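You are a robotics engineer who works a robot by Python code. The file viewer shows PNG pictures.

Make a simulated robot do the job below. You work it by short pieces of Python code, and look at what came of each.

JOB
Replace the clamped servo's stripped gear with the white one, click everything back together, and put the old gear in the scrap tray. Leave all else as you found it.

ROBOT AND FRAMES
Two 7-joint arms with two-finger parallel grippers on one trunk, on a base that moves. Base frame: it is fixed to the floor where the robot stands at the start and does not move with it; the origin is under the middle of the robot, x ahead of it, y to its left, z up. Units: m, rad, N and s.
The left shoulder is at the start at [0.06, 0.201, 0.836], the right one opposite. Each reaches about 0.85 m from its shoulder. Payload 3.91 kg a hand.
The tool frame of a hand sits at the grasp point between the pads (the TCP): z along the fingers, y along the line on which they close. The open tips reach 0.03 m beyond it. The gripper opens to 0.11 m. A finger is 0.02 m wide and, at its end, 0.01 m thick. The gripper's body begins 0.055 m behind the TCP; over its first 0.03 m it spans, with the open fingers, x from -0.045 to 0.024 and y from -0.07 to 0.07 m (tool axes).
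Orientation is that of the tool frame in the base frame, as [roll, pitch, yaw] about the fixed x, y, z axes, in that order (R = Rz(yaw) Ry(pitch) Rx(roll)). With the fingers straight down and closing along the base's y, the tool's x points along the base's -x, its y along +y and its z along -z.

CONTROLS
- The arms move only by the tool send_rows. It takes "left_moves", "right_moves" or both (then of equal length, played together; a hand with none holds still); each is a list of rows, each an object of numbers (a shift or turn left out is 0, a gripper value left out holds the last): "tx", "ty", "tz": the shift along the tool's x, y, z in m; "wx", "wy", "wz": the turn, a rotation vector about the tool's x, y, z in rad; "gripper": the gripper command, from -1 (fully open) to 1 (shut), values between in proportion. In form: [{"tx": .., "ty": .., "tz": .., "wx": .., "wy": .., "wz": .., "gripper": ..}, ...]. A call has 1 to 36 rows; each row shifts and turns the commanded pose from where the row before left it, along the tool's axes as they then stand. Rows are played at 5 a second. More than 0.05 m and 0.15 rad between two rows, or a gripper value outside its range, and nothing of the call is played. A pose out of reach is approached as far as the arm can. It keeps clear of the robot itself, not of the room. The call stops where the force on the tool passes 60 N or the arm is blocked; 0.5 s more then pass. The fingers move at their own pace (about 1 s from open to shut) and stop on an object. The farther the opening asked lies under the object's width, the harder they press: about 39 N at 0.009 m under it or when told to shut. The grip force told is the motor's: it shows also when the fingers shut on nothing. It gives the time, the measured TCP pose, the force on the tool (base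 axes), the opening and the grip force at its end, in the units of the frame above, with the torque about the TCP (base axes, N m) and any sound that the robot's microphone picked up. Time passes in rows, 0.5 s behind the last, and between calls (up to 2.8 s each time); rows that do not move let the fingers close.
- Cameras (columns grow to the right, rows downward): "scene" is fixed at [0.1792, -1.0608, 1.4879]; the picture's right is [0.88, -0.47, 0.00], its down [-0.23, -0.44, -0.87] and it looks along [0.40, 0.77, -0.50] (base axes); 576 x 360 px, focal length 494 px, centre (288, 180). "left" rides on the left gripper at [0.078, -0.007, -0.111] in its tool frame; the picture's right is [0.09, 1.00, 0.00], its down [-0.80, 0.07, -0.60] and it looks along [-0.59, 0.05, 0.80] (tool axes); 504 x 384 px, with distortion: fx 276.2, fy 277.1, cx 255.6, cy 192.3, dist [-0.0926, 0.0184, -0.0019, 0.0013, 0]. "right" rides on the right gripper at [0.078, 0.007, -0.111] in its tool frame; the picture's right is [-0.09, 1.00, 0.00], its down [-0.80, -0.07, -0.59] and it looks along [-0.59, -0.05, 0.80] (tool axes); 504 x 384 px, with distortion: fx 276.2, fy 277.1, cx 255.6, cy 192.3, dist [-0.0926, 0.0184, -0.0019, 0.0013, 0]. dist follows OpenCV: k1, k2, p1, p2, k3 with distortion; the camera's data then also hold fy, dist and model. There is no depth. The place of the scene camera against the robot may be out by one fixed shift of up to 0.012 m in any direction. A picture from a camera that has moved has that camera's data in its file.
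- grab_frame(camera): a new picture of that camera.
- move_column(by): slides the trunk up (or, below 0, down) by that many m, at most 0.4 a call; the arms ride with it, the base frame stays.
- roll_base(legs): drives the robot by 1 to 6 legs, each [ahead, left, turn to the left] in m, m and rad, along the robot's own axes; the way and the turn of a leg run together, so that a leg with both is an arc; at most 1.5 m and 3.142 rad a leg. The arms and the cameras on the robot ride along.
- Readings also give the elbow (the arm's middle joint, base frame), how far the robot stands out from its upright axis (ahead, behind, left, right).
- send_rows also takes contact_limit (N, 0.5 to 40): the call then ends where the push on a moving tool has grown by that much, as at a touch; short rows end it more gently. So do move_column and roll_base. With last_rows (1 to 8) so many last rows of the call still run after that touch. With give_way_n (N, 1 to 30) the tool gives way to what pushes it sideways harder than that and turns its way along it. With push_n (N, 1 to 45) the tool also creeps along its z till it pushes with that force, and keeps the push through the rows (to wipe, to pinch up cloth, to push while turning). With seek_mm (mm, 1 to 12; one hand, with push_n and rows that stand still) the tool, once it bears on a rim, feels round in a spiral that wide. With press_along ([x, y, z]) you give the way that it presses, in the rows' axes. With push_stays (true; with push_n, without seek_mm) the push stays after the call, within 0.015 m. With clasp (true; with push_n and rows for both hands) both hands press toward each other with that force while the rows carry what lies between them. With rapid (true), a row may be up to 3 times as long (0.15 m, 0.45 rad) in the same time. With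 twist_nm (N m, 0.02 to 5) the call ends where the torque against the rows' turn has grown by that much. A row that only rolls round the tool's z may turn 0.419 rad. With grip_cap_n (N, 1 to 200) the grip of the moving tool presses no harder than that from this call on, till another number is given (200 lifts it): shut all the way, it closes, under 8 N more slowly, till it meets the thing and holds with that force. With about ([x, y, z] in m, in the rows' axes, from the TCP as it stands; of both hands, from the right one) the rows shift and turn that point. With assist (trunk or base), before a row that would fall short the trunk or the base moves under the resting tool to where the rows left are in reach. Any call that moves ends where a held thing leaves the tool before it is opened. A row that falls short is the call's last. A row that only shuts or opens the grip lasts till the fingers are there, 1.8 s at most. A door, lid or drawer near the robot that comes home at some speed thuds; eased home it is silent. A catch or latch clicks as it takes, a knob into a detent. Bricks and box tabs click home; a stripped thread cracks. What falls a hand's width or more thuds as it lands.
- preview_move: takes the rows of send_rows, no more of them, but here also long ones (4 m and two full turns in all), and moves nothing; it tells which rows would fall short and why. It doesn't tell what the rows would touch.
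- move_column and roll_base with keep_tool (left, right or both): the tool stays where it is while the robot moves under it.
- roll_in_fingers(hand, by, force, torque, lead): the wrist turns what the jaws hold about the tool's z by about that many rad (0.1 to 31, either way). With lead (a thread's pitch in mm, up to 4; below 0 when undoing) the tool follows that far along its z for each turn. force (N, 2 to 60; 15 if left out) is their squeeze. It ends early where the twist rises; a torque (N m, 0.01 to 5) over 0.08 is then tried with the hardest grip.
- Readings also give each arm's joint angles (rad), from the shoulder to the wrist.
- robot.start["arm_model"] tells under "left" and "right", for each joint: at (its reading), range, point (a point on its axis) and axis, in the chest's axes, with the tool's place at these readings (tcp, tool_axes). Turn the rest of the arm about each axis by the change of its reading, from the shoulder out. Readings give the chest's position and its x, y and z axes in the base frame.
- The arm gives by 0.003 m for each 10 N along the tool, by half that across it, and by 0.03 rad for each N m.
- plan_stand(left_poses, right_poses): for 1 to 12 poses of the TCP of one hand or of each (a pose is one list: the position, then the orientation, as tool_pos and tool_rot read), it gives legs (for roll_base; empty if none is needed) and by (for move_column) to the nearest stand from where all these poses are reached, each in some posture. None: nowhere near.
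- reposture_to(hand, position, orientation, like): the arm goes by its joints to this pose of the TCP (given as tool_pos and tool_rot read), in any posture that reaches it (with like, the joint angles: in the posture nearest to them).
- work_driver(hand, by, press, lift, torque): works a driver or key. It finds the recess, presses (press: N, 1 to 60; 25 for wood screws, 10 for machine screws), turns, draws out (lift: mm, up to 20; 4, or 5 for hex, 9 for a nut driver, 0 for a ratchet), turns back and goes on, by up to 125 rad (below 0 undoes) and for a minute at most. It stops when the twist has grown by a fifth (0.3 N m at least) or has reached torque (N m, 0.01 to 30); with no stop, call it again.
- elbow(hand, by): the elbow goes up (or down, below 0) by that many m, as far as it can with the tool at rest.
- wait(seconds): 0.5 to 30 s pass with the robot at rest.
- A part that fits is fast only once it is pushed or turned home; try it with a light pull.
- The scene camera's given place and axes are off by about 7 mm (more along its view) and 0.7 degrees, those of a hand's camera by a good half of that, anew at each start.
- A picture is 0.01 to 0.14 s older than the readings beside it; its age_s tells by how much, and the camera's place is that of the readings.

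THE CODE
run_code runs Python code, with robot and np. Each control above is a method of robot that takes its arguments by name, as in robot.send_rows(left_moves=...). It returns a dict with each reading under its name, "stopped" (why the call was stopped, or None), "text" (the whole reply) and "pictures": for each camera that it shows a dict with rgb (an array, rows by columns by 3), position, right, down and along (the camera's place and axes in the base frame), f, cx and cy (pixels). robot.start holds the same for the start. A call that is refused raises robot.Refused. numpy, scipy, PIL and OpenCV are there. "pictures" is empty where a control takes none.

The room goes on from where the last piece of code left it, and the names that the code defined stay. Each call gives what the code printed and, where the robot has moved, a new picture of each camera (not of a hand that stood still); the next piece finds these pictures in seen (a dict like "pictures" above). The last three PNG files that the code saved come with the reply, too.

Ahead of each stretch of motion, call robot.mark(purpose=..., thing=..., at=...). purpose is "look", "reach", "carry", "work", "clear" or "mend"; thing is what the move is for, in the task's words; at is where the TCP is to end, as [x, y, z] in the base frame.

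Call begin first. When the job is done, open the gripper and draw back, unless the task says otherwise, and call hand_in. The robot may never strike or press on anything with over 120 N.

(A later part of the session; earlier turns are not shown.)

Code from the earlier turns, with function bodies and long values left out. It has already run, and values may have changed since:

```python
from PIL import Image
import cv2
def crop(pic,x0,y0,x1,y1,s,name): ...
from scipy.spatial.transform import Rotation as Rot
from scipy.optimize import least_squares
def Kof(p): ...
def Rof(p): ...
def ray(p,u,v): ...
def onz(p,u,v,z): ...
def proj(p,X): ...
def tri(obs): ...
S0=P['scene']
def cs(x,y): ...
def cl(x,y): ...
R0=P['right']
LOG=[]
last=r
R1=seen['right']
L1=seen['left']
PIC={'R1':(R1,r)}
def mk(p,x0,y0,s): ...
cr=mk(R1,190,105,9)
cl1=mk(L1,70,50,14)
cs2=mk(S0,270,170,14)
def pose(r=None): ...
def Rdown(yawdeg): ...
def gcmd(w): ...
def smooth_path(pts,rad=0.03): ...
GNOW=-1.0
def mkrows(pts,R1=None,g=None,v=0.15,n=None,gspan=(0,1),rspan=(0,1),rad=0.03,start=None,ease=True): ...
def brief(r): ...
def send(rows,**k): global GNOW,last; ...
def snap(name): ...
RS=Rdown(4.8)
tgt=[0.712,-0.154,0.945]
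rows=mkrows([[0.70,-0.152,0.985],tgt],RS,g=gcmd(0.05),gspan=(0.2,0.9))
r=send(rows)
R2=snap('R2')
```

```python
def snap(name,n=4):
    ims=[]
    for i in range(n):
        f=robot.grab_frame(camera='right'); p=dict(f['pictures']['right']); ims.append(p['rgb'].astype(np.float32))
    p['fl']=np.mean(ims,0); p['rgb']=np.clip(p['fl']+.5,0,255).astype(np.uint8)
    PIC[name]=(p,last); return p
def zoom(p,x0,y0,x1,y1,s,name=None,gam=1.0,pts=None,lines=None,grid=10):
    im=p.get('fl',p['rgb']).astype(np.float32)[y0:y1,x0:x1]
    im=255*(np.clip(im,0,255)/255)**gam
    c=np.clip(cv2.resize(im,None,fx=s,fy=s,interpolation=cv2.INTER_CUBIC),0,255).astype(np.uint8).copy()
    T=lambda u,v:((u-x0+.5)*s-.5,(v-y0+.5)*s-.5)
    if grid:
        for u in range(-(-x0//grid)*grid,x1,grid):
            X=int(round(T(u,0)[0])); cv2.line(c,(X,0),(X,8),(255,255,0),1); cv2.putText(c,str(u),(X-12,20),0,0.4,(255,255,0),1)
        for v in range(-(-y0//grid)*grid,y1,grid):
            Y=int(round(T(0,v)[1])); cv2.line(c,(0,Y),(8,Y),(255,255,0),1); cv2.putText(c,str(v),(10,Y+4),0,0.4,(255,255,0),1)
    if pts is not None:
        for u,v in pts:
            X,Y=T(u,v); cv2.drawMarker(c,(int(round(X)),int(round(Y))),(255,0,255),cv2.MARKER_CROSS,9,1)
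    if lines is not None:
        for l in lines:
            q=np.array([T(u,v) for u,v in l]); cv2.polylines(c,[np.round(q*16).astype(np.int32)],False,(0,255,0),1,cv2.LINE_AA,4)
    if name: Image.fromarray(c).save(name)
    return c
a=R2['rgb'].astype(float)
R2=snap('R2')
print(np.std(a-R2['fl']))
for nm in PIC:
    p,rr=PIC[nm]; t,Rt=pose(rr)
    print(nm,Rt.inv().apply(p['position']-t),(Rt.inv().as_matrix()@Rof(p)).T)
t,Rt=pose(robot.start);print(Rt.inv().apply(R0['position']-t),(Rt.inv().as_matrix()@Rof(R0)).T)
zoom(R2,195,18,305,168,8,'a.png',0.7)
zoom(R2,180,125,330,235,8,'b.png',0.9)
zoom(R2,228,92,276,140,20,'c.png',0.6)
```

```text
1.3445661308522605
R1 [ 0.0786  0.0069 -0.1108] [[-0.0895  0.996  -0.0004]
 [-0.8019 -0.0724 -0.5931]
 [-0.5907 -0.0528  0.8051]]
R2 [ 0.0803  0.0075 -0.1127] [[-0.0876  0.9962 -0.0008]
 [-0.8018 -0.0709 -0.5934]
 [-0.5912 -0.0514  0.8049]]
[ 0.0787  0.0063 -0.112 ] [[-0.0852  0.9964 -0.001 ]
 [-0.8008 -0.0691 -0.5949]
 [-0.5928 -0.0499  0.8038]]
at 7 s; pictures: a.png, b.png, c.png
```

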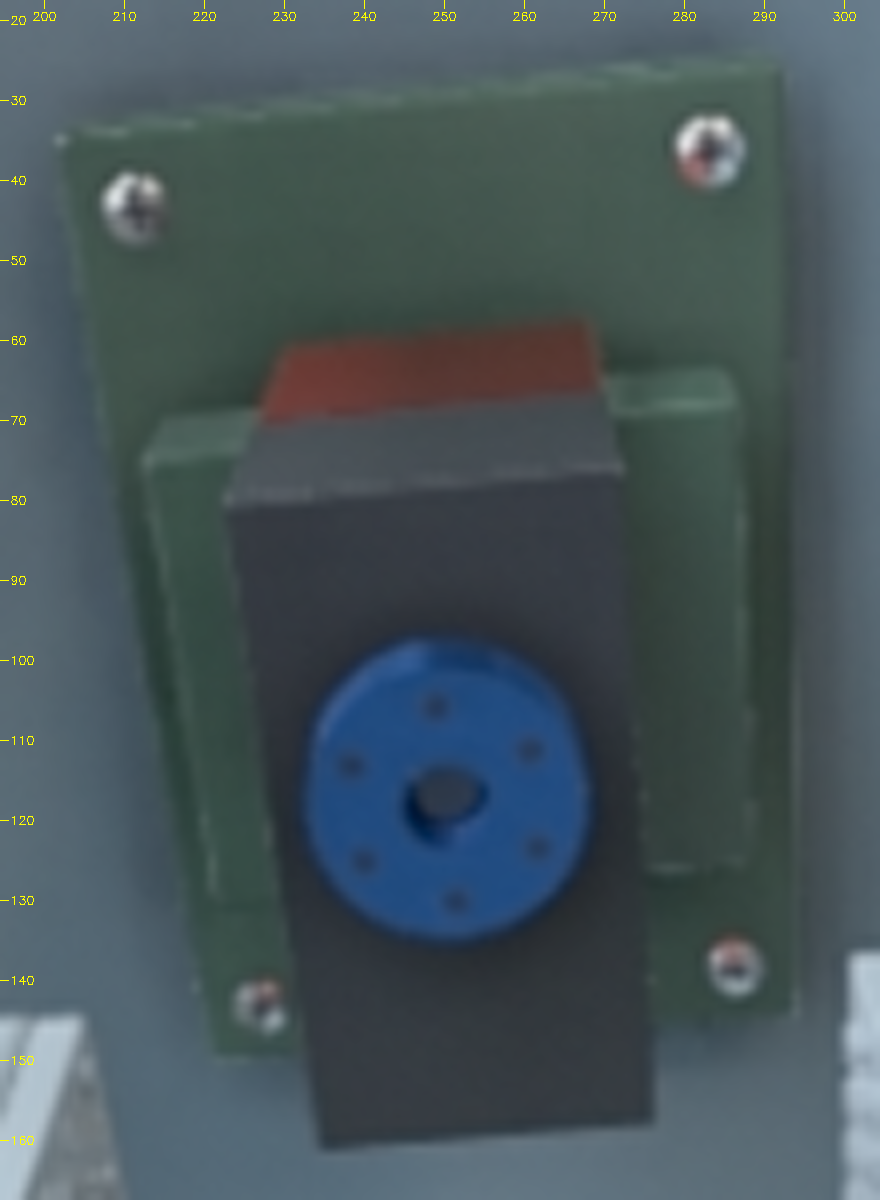

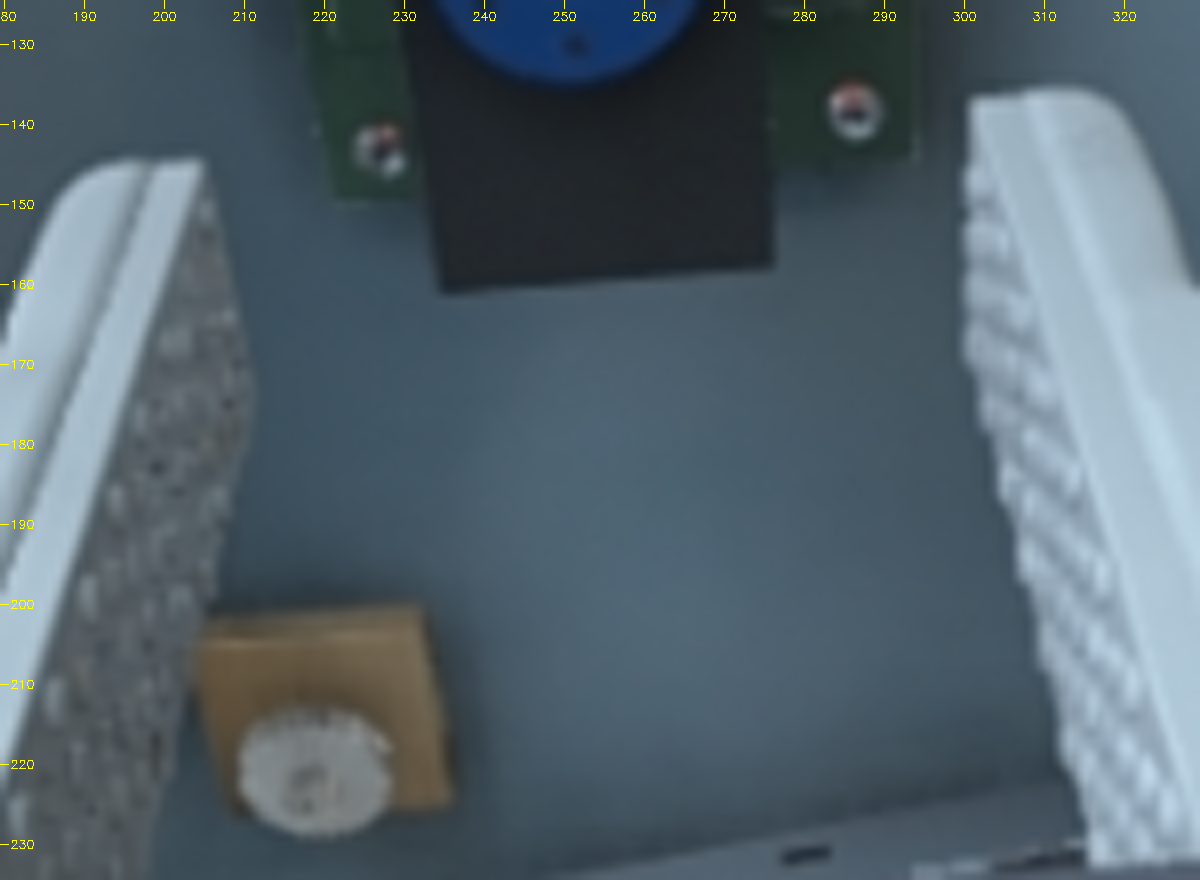

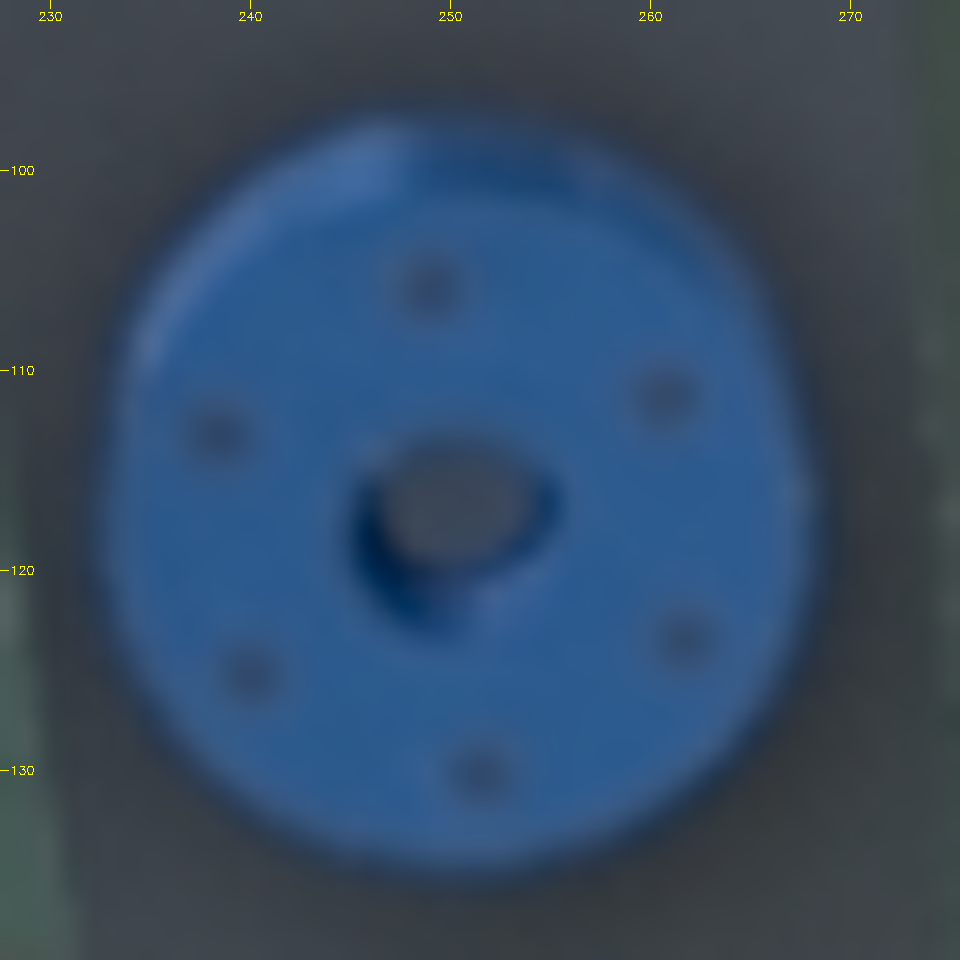

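```python
a=zoom(R0,120,140,175,250,10);b=zoom(R0,342,122,402,232,10)
Image.fromarray(np.hstack([a,b])).save('a.png')
a=zoom(R1,120,140,175,250,10);b=zoom(R1,342,122,402,232,10)
Image.fromarray(np.hstack([a,b])).save('b.png')
zoom(R1,195,115,300,205,11,'c.png',0.6)
```

```text
at 7 s; pictures: a.png, b.png, c.png
```

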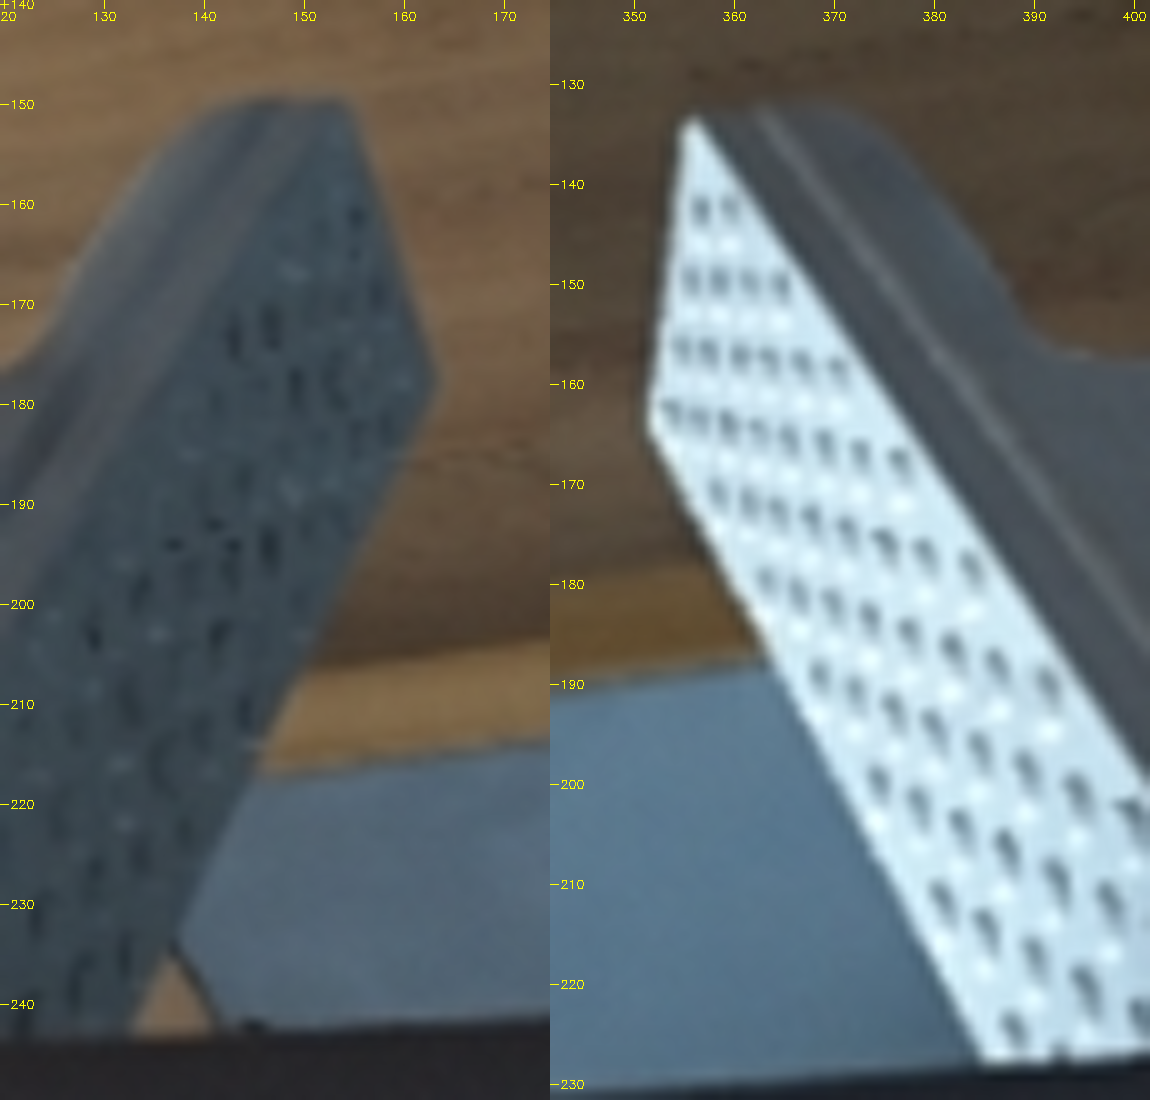

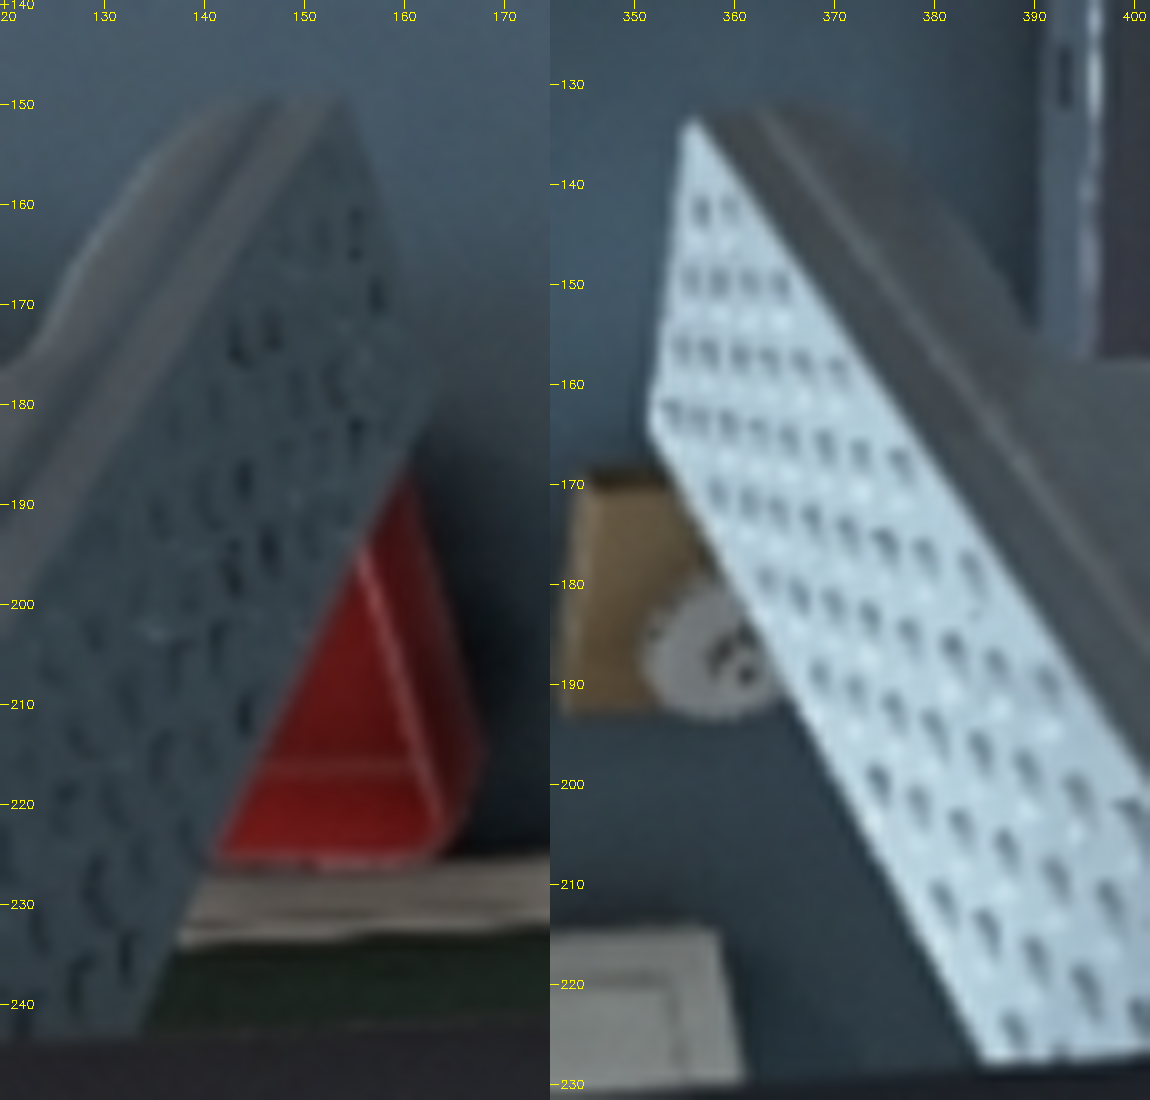

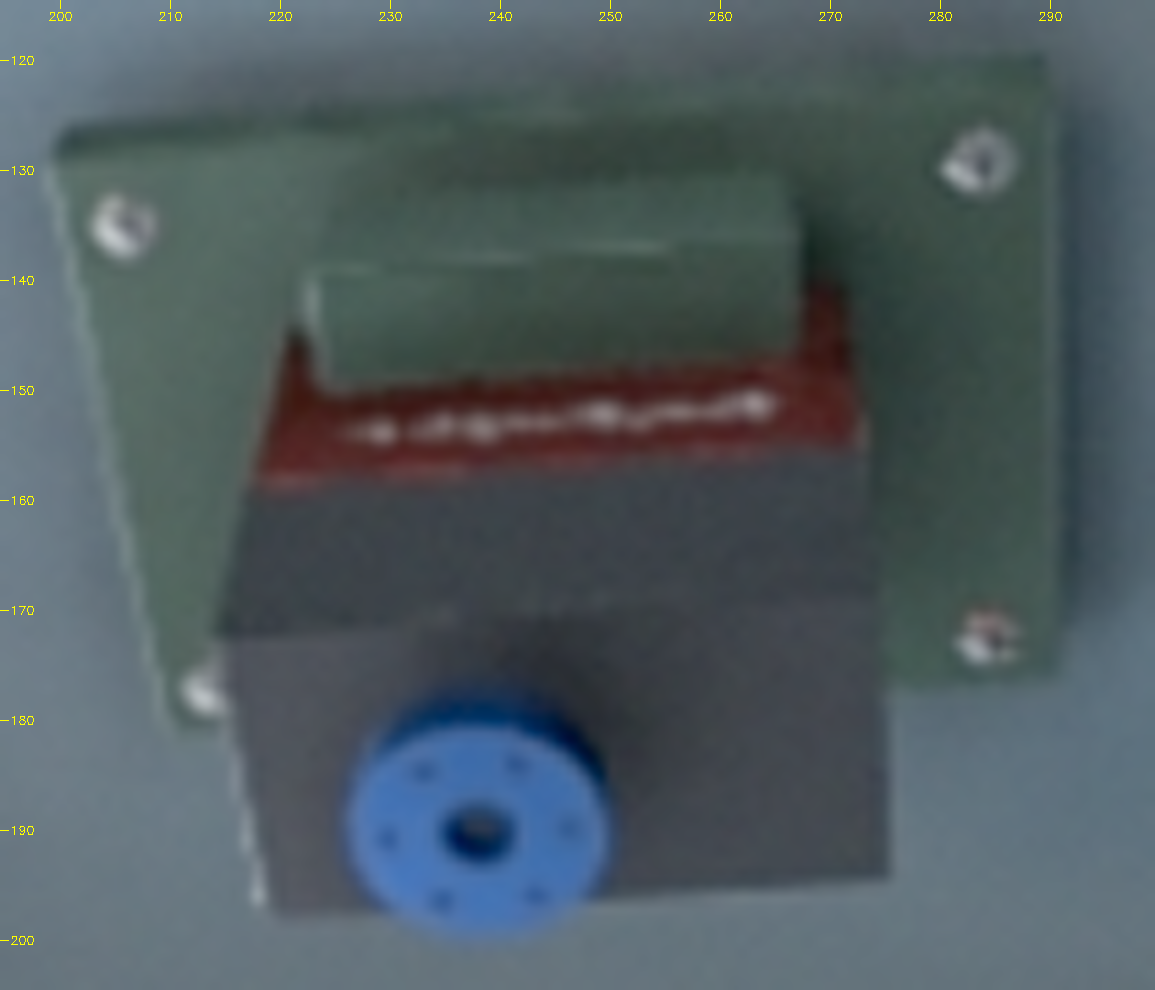

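```python
KK=Kof(R2);DD=np.array(R2['dist'],float)
def pj(Xc):
    x=Xc[:,0]/Xc[:,2];y=Xc[:,1]/Xc[:,2];r2=x*x+y*y;k1,k2,p1,p2,_=DD
    f=1+k1*r2+k2*r2*r2
    return np.c_[KK[0,0]*(x*f+2*p1*x*y+p2*(r2+2*x*x))+KK[0,2],KK[1,1]*(y*f+p1*(r2+2*y*y)+2*p2*x*y)+KK[1,2]]
HE_t0=np.array([0.0783,0.0068,-0.1114]);HE_R0=Rot.from_matrix(np.array([[-0.0872,0.9962,0],[-0.8015,-0.0702,-0.5938],[-0.5916,-0.0517,0.8046]]).T)
def Z(x0,y0,s): return lambda x,y:(x0+(x+.5)/s-.5,y0+(y+.5)/s-.5)
# params: name:(init,sigma)
PAR={'hx':(0,.003),'hy':(0,.003),'hz':(0,.004),'hrx':(0,.005),'hry':(0,.005),'hrz':(0,.005),
 'ztip':(.028,.003),'fw':(.01,.001),'taper':(0,.05),'goff':(0,.0005),
 'X':(.712,1),'Y':(-.154,1),'psi':(.084,1),'b0':(.009,1),'sa':(.033,1),'sb':(.05,1),'zs':(.77,1),
 'ca':(.018,1),'cb':(.034,1),'zc':(.845,1),'zm':(.815,1),'zb':(.77,1),'zh':(.857,1),'rd':(.01,1),'ad':(0,1)}
def FEAT(n,q):
    k=n[0]
    if k in 'scmb':
        sx=1 if n[1]=='+' else -1; sy=1 if n[2]=='+' else -1
        if k=='s': return [sx*q['sa'],q['b0']+sy*q['sb'],q['zs']]
        return [sx*q['ca'],q['b0']+sy*q['cb'],q['z'+k]]
    if k=='d':
        a=q['ad']+np.radians(90+60*int(n[1])); return [q['rd']*np.cos(a),q['rd']*np.sin(a),q['zh']]
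    return XF[n](q)
XF={}
def s2b(Xs,q):
    return Rot.from_euler('z',q['psi']).apply(np.atleast_2d(Xs))+[q['X'],q['Y'],0]
OBS={}
z=Z(195,115,11)
OBS['R1']={'s--':z(125,227),'s-+':z(980,162),'s++':z(988,637),'c--':z(216,638),'c-+':z(882,593),'c++':z(893,879),'c+-':z(258,916),'m--':z(250,490),'m-+':z(868,450),
 'd0':z(569,829),'d1':z(517,764),'d2':z(424,771),'d3':z(387,839),'d4':z(441,901),'d5':z(536,896)}
z=Z(195,18,8);z2=Z(228,92,20)
OBS['R2']={'s+-':z(136,208),'s--':z(710,150),'s-+':z(735,966),'s++':z(261,1006),'c+-':z(222,499),'c--':z(625,463),'c-+':z(655,1124),'c++':z(320,1151),'m+-':z(256,426),'m--':z(605,390),'b+-':z(282,346),'b--':z(589,318),
 'd0':z2(480,773),'d1':z2(684,638),'d2':z2(664,396),'d3':z2(430,286),'d4':z2(218,434),'d5':z2(251,674)}
FOBS=[(.11,-1,1,154.75,149.35),(.11,-1,-1,163.6,178.0),(.11,1,1,355.05,133.05),(.11,1,-1,351.15,164.35),(.0509,-1,1,205.06,144.44),(.0509,1,1,300.8,136.7)]
FLINE=[(.11,1,-1,384.75,227.75),(.11,1,1,401.45,199.05),(.11,-1,-1,132.85,243.05)]
def readpose(nm):
    p,rr=PIC[nm]; t,Rt=pose(rr)
    Rc=Rot.from_matrix(Rof(p))*HE_R0.inv(); tc=p['position']-Rc.apply(HE_t0)
    return (t+tc)/2,Rt*Rot.from_rotvec((Rt.inv()*Rc).as_rotvec()/2)
def HE(q): return HE_t0+[q['hx'],q['hy'],q['hz']],Rot.from_rotvec([q['hrx'],q['hry'],q['hrz']])*HE_R0
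def pjt(Xt,q):
    t,Rh=HE(q); return pj(Rh.inv().apply(np.atleast_2d(Xt)-t))
EXTRA=[]
def BA(verbose=True):
    global Q,VP
    names=list(PAR);views=list(OBS);x0=np.r_[[PAR[n][0] for n in names],np.zeros(6*len(views))];sg=np.r_[[PAR[n][1] for n in names],np.tile([.0005]*3+[.0012]*3,len(views))]
    rp={v:readpose(v) for v in views}
    def un(x):
        q=dict(zip(names,x));vp={}
        for i,v in enumerate(views):
            d=x[len(names)+6*i:][:6];vp[v]=(rp[v][0]+d[:3],Rot.from_rotvec(d[3:])*rp[v][1])
        return q,vp
    def res(x,show=False):
        q,vp=un(x);out=[(x-x0)/sg]
        for v in views:
            t,Rt=vp[v];ns=list(OBS[v])
            Xb=s2b([FEAT(n,q) for n in ns],q)
            e=pjt(Rt.inv().apply(Xb-t),q)-np.array([OBS[v][n] for n in ns])
            w=np.array([0.15 if n[0]=='d' else 0.35 for n in ns])[:,None]
            out.append((e/w).ravel())
            if show: print(v,'rms',np.sqrt((e**2).mean()).round(2),{n:tuple(k.round(1)) for n,k in zip(ns,e) if abs(k).max()>.6})
        e=pjt([[sx*q['fw'],sy*(g/2+q['goff']),q['ztip']] for g,sy,sx,u,v in FOBS],q)-np.array([f[3:] for f in FOBS]);out.append(e.ravel()/.35)
        if show: print('fing',e.round(1).ravel())
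        for g,sy,sx,u,v in FLINE:
            a,b=pjt([[sx*(q['fw']+q['taper']*d),sy*(g/2+q['goff']),q['ztip']-d] for d in (0.04,0.06)],q)
            n=(b-a)/np.linalg.norm(b-a);out.append([(n[0]*(v-a[1])-n[1]*(u-a[0]))/.3])
        for f in EXTRA: out.append(np.atleast_1d(f(q,vp)))
        return np.concatenate(out)
    s=least_squares(res,x0,x_scale=np.minimum(sg,.01),loss='soft_l1',f_scale=2)
    Q,VP=un(s.x);sd=np.sqrt(np.diag(np.linalg.inv(s.jac.T@s.jac)))
    if verbose:
        res(s.x,True);print(' '.join(f"{n}={Q[n]*1000:.1f}({e*1000:.1f})" for n,e in zip(names,sd)))
        for i,v in enumerate(views): print(v,VP[v][0],(s.x[len(names)+6*i:][:6]*1000).round(1))
BA()
```

```text
R1 rms 0.23 {}
R2 rms 0.17 {'c--': (np.float64(-0.7), np.float64(-0.0))}
fing [-0.7 -0.3 -0.  -0.   0.2 -0.1  0.1 -0.3  0.3  0.1 -0.1  0.2]
hx=-2.8(0.4) hy=0.8(0.3) hz=1.1(2.5) hrx=0.9(1.4) hry=3.0(2.4) hrz=-0.3(1.8) ztip=27.4(2.4) fw=9.7(0.1) taper=6.8(3.1) goff=0.7(0.3) X=713.3(0.5) Y=-152.9(0.5) psi=84.2(2.7) b0=7.9(0.1) sa=32.8(0.3) sb=50.6(0.3) zs=776.6(3.0) ca=18.1(0.1) cb=34.2(0.2) zc=847.1(2.7) zm=817.0(2.8) zb=777.0(3.4) zh=859.3(2.7) rd=9.4(0.1) ad=0.0(4.7)
R1 [ 0.6081 -0.1351  0.9997] [-0.  -0.2  0.1 -0.1  0.2  0.2]
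R2 [ 0.7102 -0.1533  0.9449] [ 0.   0.2 -0.1  0.6  0.1 -0.3]
at 7 s; pictures: none, as the robot has not moved
```

```python
RS=Rdown(np.degrees(Q['psi']))
tgt=[Q['X'],Q['Y'],Q['zc']+Q['ztip']+0.003]
robot.mark(purpose="reach",thing="servo horn",at=tgt)
rows=mkrows([tgt],RS,g=gcmd(0.04),v=0.06,start=VP['R2'],gspan=(0,0.6))
r=send(rows); print(tgt)
R3=snap('R3'); print(readpose('R3')[0])
def overlay(nm,box,s,name,gam=0.65,feats=None,lines=None):
    t,Rt=VP.get(nm) or readpose(nm)
    feats=feats if feats is not None else [k+a+b for k in 'scmb' for a in '+-' for b in '+-']
    pts=pjt(Rt.inv().apply(s2b([FEAT(n,Q) for n in feats],Q)-t),Q) if len(feats) else None
    L=[pjt(Rt.inv().apply(np.array(l)-t),Q) for l in lines] if lines is not None else None
    zoom(PIC[nm][0],*box,s,name,gam,pts=pts,lines=L)
overlay('R3',(175,35,325,215),6,'a.png')
zoom(R3,175,35,325,215,6,'b.png',.65)
zoom(R3,210,95,300,210,10,'c.png',.6)
```

```text
time: 8.2 | right_tool_pos: [0.7117, -0.1535, 0.878] | right_tool_rot: [-3.14, -0.002, -1.485] | right_force: [-0.7, 0.3, 0.4] | right_moment: [-0.04, -0.01, -0.03] | right_finger_gap: 0.0396 | right_grasp_force: 0.1 | right_joint angles: [0.115, 0.276, 0.141, 1.491, -0.396, 1.395, -1.466] | right joints allow a turn about the tool's z of: [5.585, -1.571] | chest position: [0.2292, 0.0963, 0.8357]
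[np.float64(0.7132766842095077), np.float64(-0.1528809591762377), np.float64(0.8775021559338055)]
[ 0.712  -0.1533  0.878 ]
at 8 s; pictures: scene, right, a.png, b.png, c.png
```

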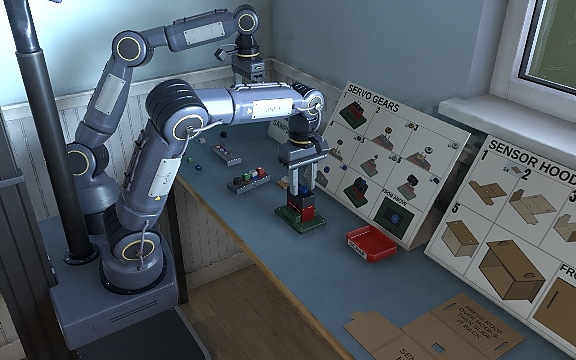

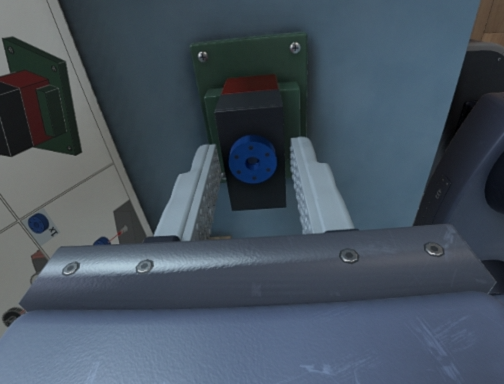

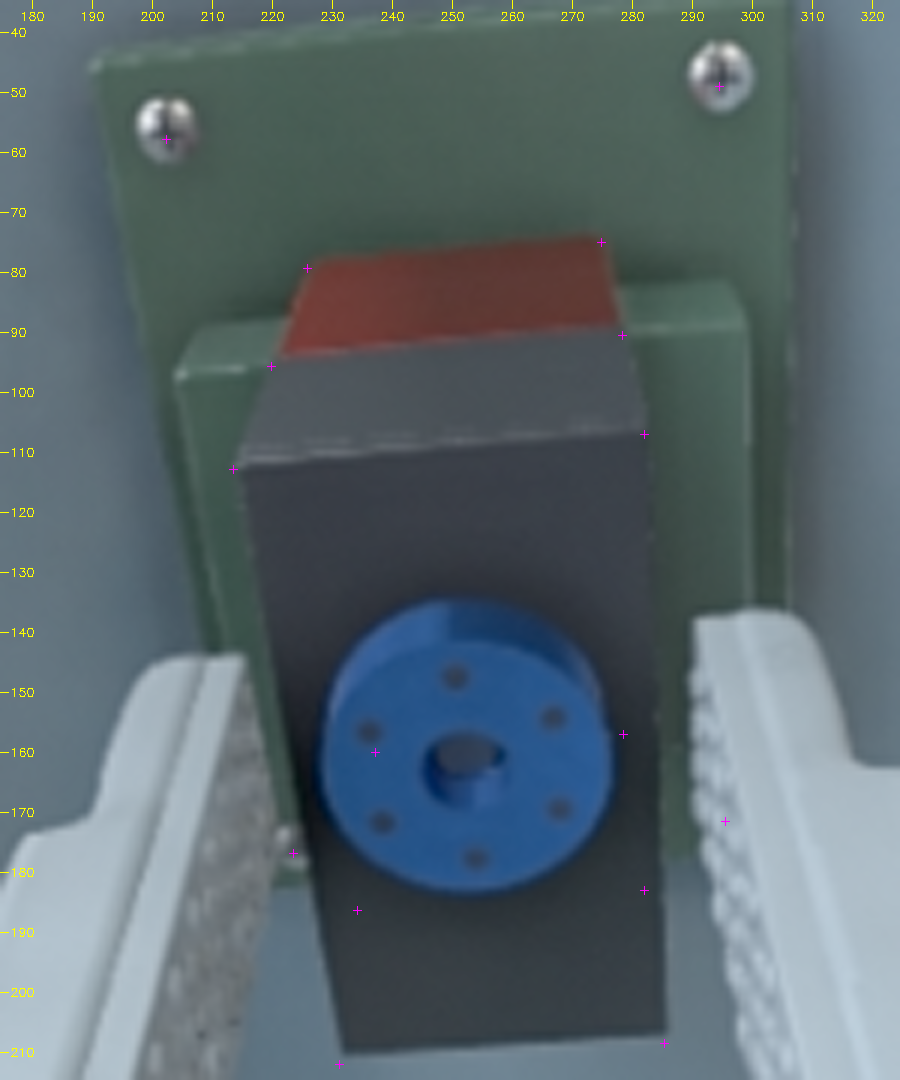

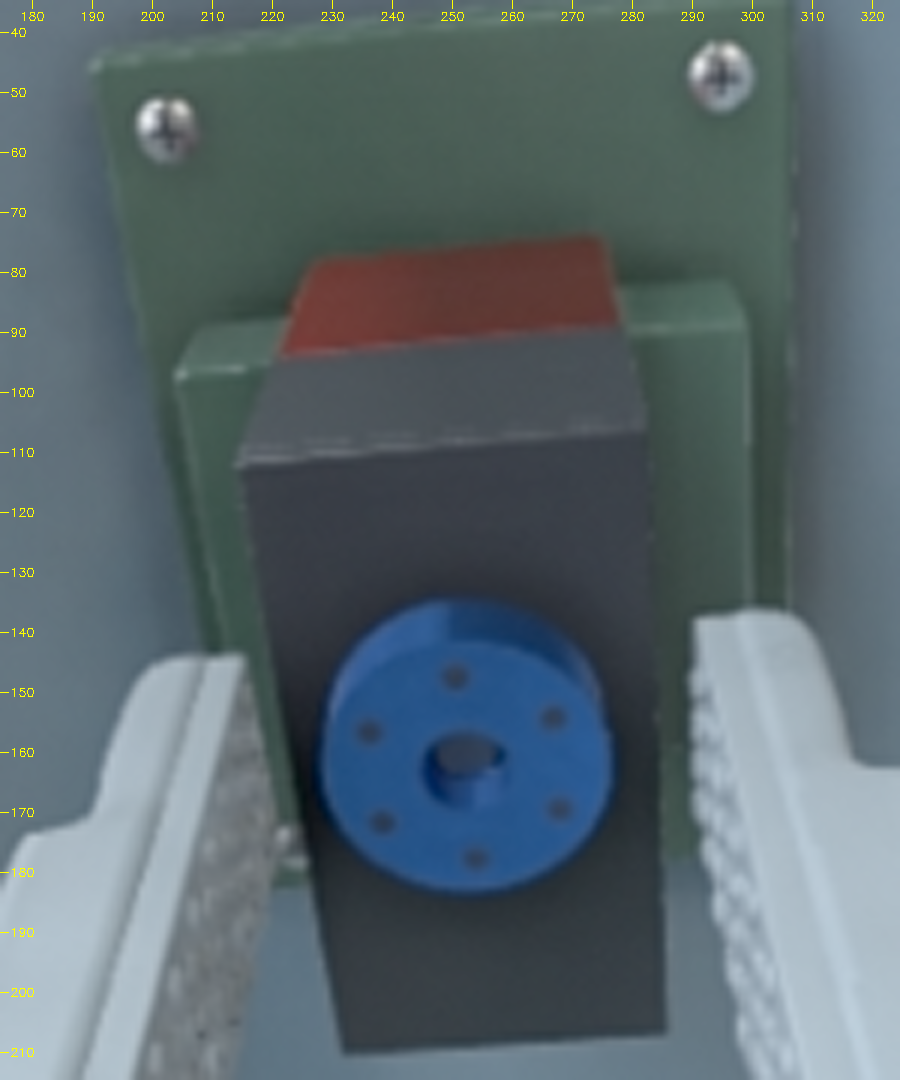

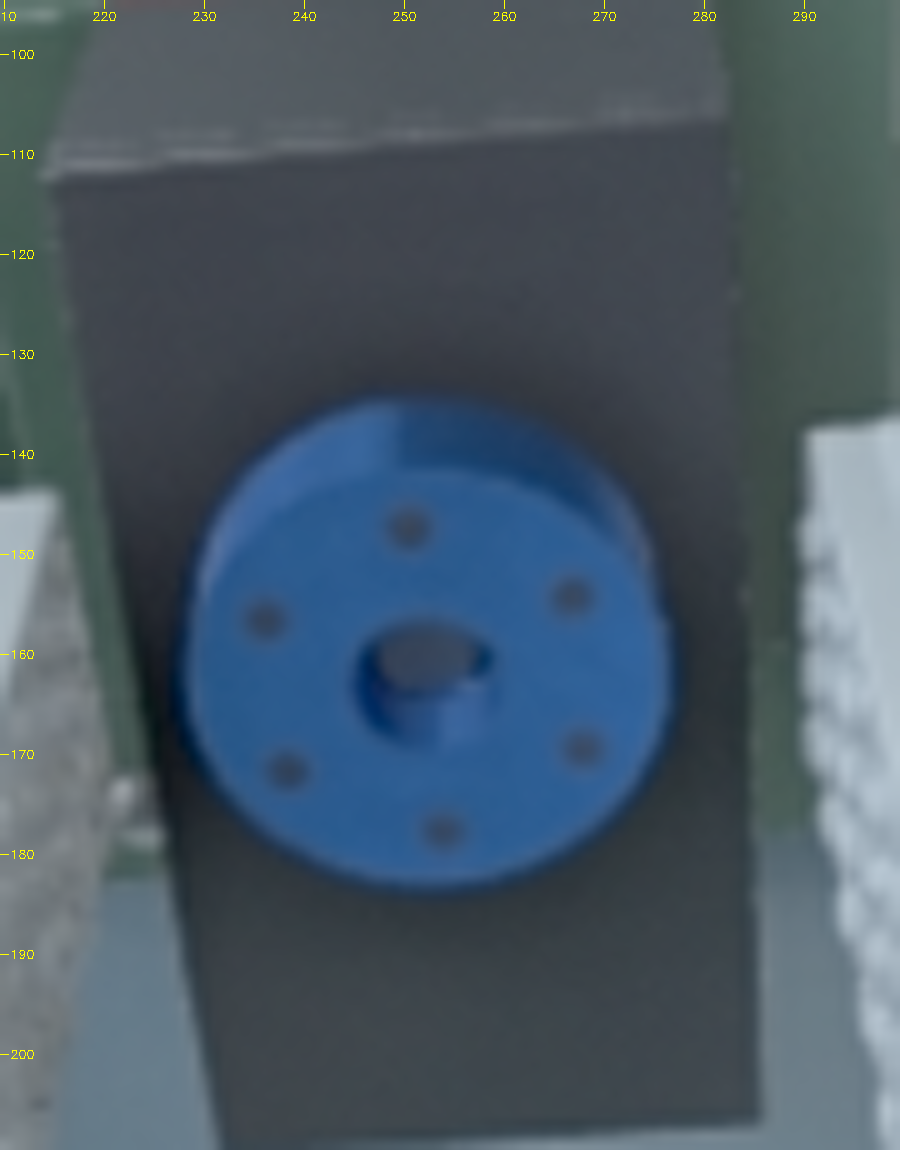

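```python
z=Z(175,35,6);z2=Z(210,95,10)
OBS['R3']={'s+-':z(168,130),'s--':z(721,76),'c+-':z(235,464),'c--':z(648,427),'c-+':z(667,1033),'c++':z(342,1055),'m+-':z(275,359),'m--':z(624,324),'b+-':z(311,261),'b--':z(605,233),
 'd0':z2(443,831),'d1':z2(582,749),'d2':z2(572,596),'d3':z2(409,529),'d4':z2(266,620),'d5':z2(288,771)}
FOBS+=[(.0396,-1,1,*z(246,654)),(.0396,1,1,*z(692,619))]
BA()
def intool(nm,Xs):
    t,Rt=VP[nm]; return Rt.inv().apply(s2b(Xs,Q)-t)
print(intool('R3',[[0,0,Q['zh']],[0,0,Q['zc']]])*1000, VP['R3'][1].as_euler('xyz'))
def circ(c,r,n=40):
    a=np.linspace(0,2*np.pi,n); return np.c_[c[0]+r*np.cos(a),c[1]+r*np.sin(a),np.full(n,c[2])]
overlay('R3',(210,120,300,200),11,'a.png',feats=[],lines=[s2b(circ([0,0,zz],rr),Q) for zz,rr in [(Q['zh'],.013),(Q['zh']-.008,.013),(Q['zh'],.004),(Q['zh']-.005,.003)]])
```

```text
R1 rms 0.25 {'c+-': (np.float64(0.7), np.float64(0.3))}
R2 rms 0.18 {'c--': (np.float64(-0.7), np.float64(0.2))}
R3 rms 0.16 {}
fing [-0.7 -0.3 -0.  -0.   0.2 -0.1  0.1 -0.3  0.4  0.1 -0.2  0.2 -0.1  0.1
  0.2 -0.1]
hx=-3.0(0.3) hy=0.9(0.3) hz=1.2(2.5) hrx=1.4(1.2) hry=3.3(2.0) hrz=0.2(1.6) ztip=27.3(2.4) fw=9.7(0.1) taper=7.0(3.0) goff=0.6(0.2) X=713.3(0.4) Y=-153.0(0.4) psi=84.7(2.2) b0=7.9(0.1) sa=32.8(0.2) sb=50.7(0.3) zs=775.8(2.8) ca=18.1(0.1) cb=34.1(0.2) zc=846.7(2.6) zm=816.1(2.7) zb=775.7(2.9) zh=858.7(2.6) rd=9.4(0.1) ad=0.4(3.2)
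R1 [ 0.6079 -0.1351  0.9996] [-0.2 -0.2 -0.  -0.1  0.5  0.3]
R2 [ 0.7101 -0.1536  0.9446] [ 0.  -0.2 -0.4  0.4  0.3 -0.1]
R3 [ 0.7122 -0.153   0.8784] [ 0.2  0.4  0.4  0.6 -0.4 -0.3]
[[ 0.1422 -0.9923 19.6912]
 [ 0.1289 -0.9623 31.6914]] [-3.1391 -0.0011 -1.4866]
at 8 s; pictures: a.png
```

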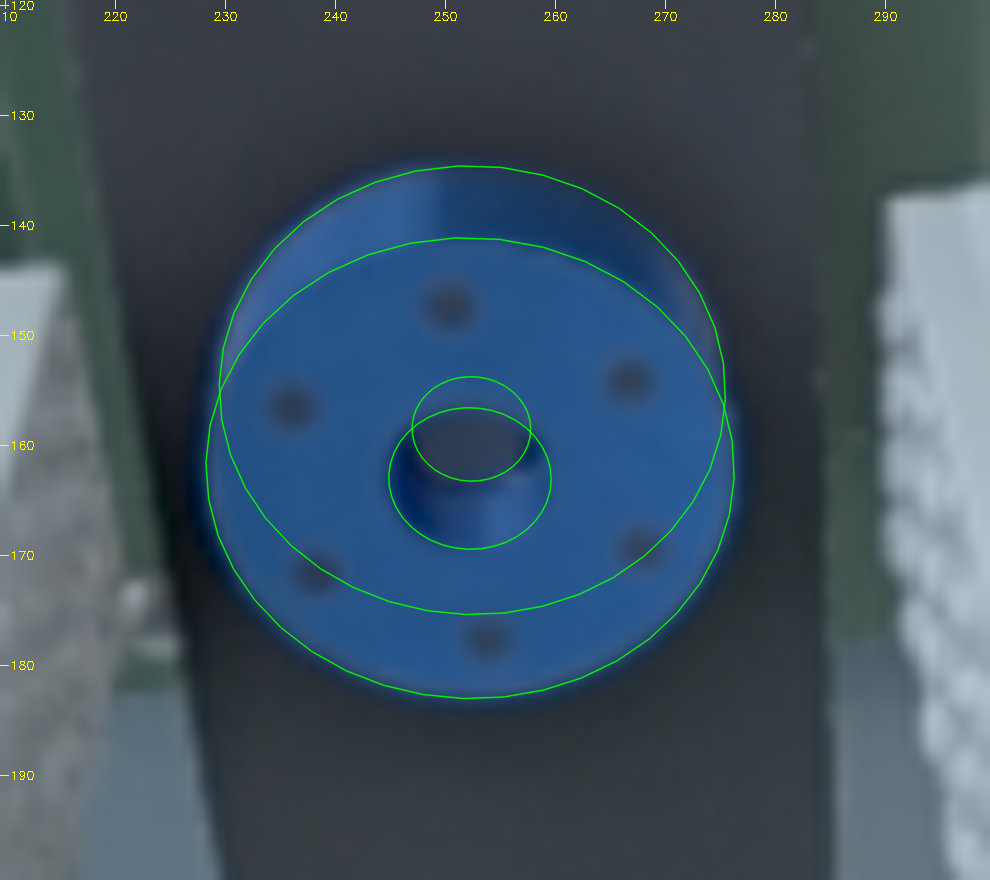

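```python
robot.mark(purpose="reach",thing="servo horn",at=[Q['X'],Q['Y'],0.878])
r=send([{'ty':-0.001,'gripper':gcmd(0.031)},{'gripper':1.0},{},{}],grip_cap_n=35)
R4=snap('R4'); print(readpose('R4')[0])
overlay('R4',(175,35,325,215),6,'a.png',feats=['s--','s+-','b+-','b--']+['d%d'%i for i in range(6)])
```

```text
time: 9.7 | right_tool_pos: [0.7133, -0.1538, 0.8781] | right_tool_rot: [-3.141, 0.0, -1.487] | right_force: [0.1, 0.2, 0.0] | right_mean force: [-0.34, -0.11, -0.1] | right_moment: [-0.04, 0.02, 0.01] | right_finger_gap: 0.0239 | right_grasp_force: 33.2 | right_joint angles: [0.117, 0.281, 0.141, 1.484, -0.394, 1.4, -1.468] | right joints allow a turn about the tool's z of: [4.712, -1.571] | chest position: [0.2292, 0.0963, 0.8357]
[ 0.7128 -0.1537  0.878 ]
at 10 s; pictures: scene, right, a.png
```

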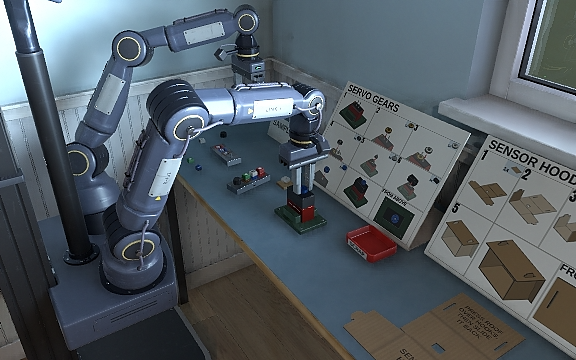

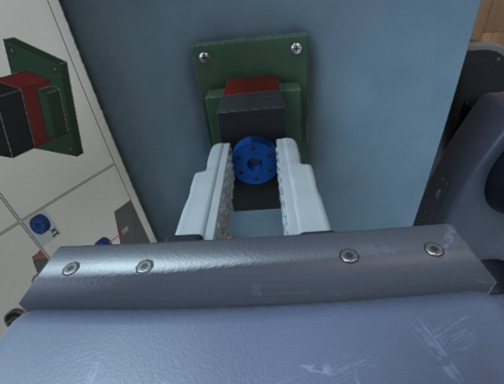

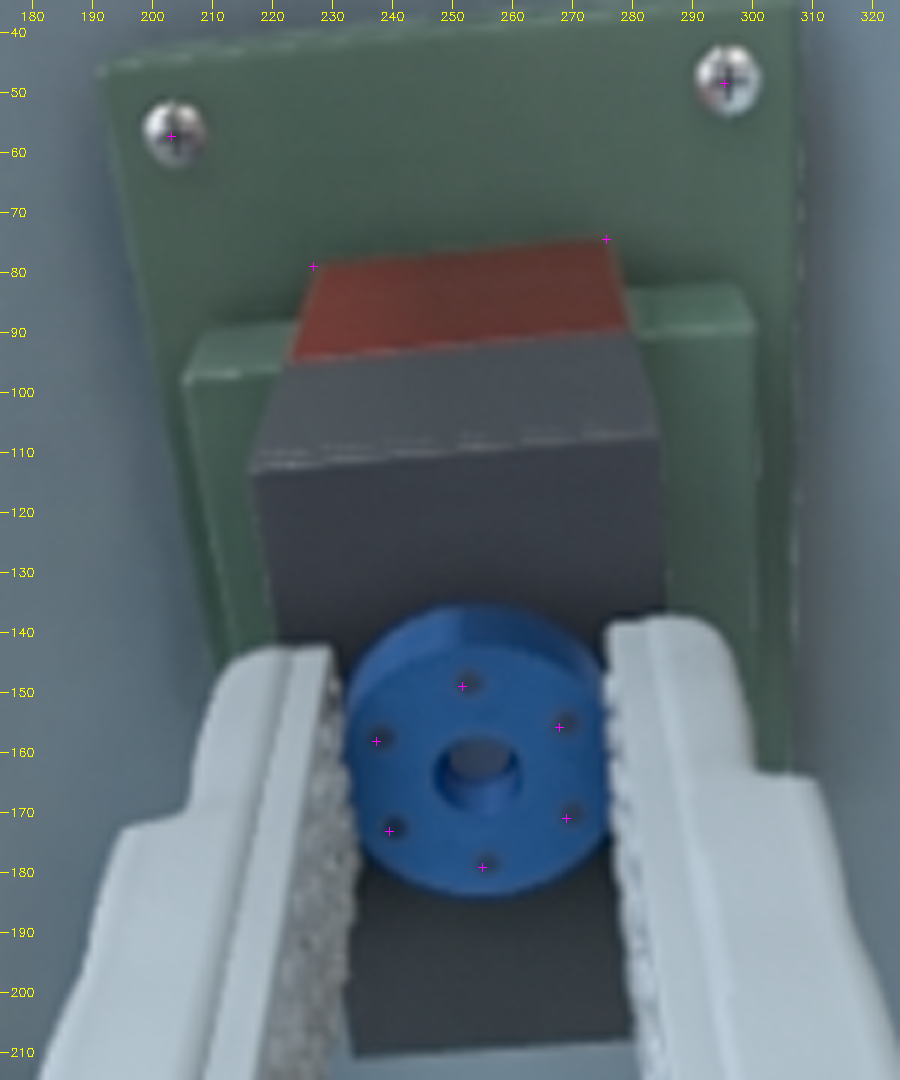

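```python
robot.mark(purpose="work",thing="servo horn",at=[Q['X'],Q['Y'],0.903])
r=send([{'tz':-d} for d in (.001,.002,.002,.003,.003,.004,.005,.005)],contact_limit=35)
R5=snap('R5'); print(readpose('R5')[0])
overlay('R5',(175,25,325,205),6,'a.png',feats=['s--','s+-','b+-','b--'])
```

```text
time: 11.7 | right_tool_pos: [0.7142, -0.1526, 0.904] | right_tool_rot: [-3.141, 0.0, -1.487] | right_force: [0.7, -0.6, -1.3] | right_moment: [0.01, 0.01, 0.01] | right_finger_gap: 0.0239 | right_grasp_force: 32.8 | right_joint angles: [0.101, 0.271, 0.15, 1.419, -0.391, 1.475, -1.473] | right joints allow a turn about the tool's z of: [4.538, -1.571] | chest position: [0.2292, 0.0963, 0.8357] | heard: pop
[ 0.7141 -0.1535  0.9042]
at 12 s; pictures: scene, right, a.png
```

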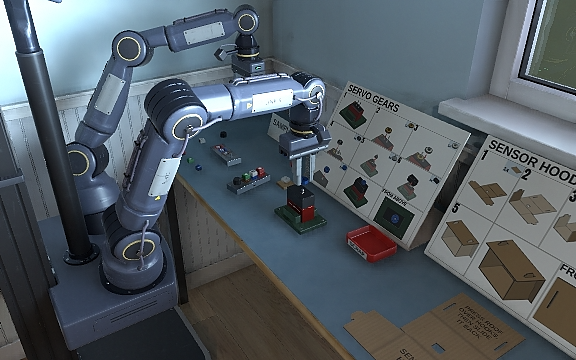

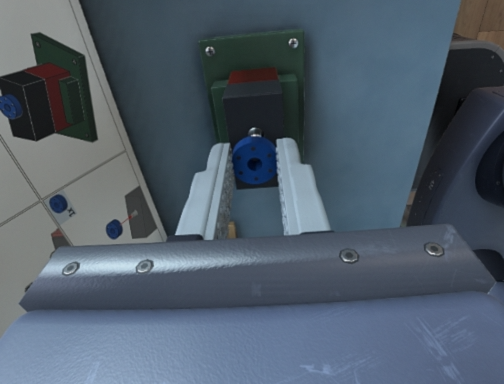

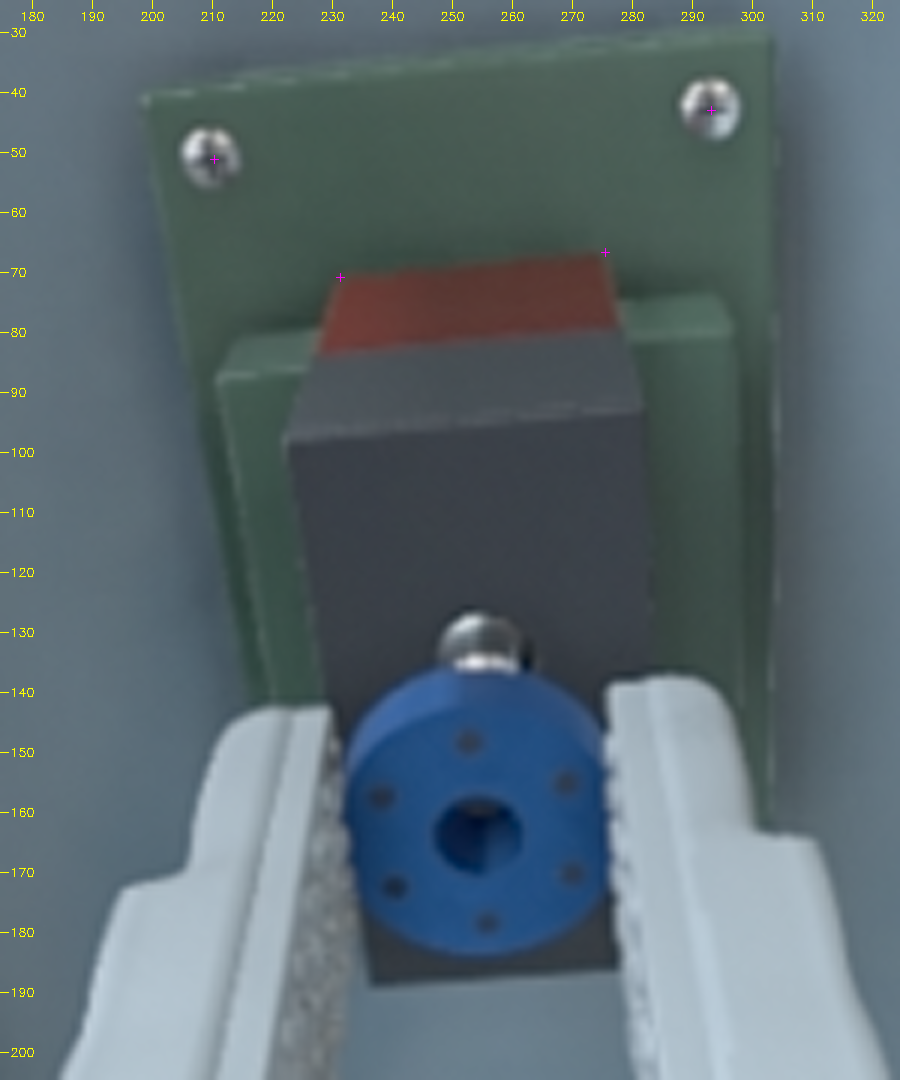

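```python
def cur():
    f=robot.grab_frame(camera='right'); PIC['_']=(f['pictures']['right'],last); return readpose('_')
def sp(a,b,z): return s2b([a,b,z],Q)[0]
PK={'horn':(-0.10,-0.13),'cover':(-0.10,-0.06),'out':(-0.10,0.005),'blk':(-0.10,0.052)}
tgt=sp(*PK['horn'],0.805)
robot.mark(purpose="carry",thing="servo horn",at=list(sp(*PK['horn'],0.792)))
rows=mkrows([sp(*PK['horn'],0.895),tgt],RS,v=0.15,start=readpose('R5'),rad=0.07)
print(robot.preview_move(right_moves=rows)['text'])
r=send(rows)
r=send([{'tz':.002}]*11,contact_limit=2.5)
R6=snap('R6'); print(readpose('R6')[0])
zoom(R6,195,100,315,210,8,'a.png',.7)
```

```text
every row is in reach
time: 13.9 | right_tool_pos: [0.6237, -0.2911, 0.8049] | right_tool_rot: [-3.141, 0.0, -1.487] | right_force: [0.6, -0.5, -0.5] | right_moment: [0.01, 0.01, -0.02] | right_finger_gap: 0.0239 | right_grasp_force: 33.2 | right_joint angles: [0.41, 0.106, -0.059, 1.775, -0.34, 1.119, -1.901] | right joints allow a turn about the tool's z of: [4.887, -1.047] | chest position: [0.229, 0.0961, 0.8357]
time: 15.9 | right_tool_pos: [0.6243, -0.2902, 0.7933] | right_tool_rot: [-3.141, 0.0, -1.487] | right_force: [1.0, -0.4, 1.3] | right_moment: [0.02, -0.01, -0.01] | right_finger_gap: 0.0239 | right_grasp_force: 33.0 | right_joint angles: [0.415, 0.12, -0.063, 1.794, -0.342, 1.084, -1.897] | right joints allow a turn about the tool's z of: [4.887, -1.047] | chest position: [0.229, 0.0961, 0.8357] | stopped in row 8 (right hand): the force on the tool changed by as much as was asked; the commanded pose now lies on the row's line, as far along as the tool got
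[ 0.6242 -0.2905  0.794 ]
at 16 s; pictures: scene, right, a.png
```

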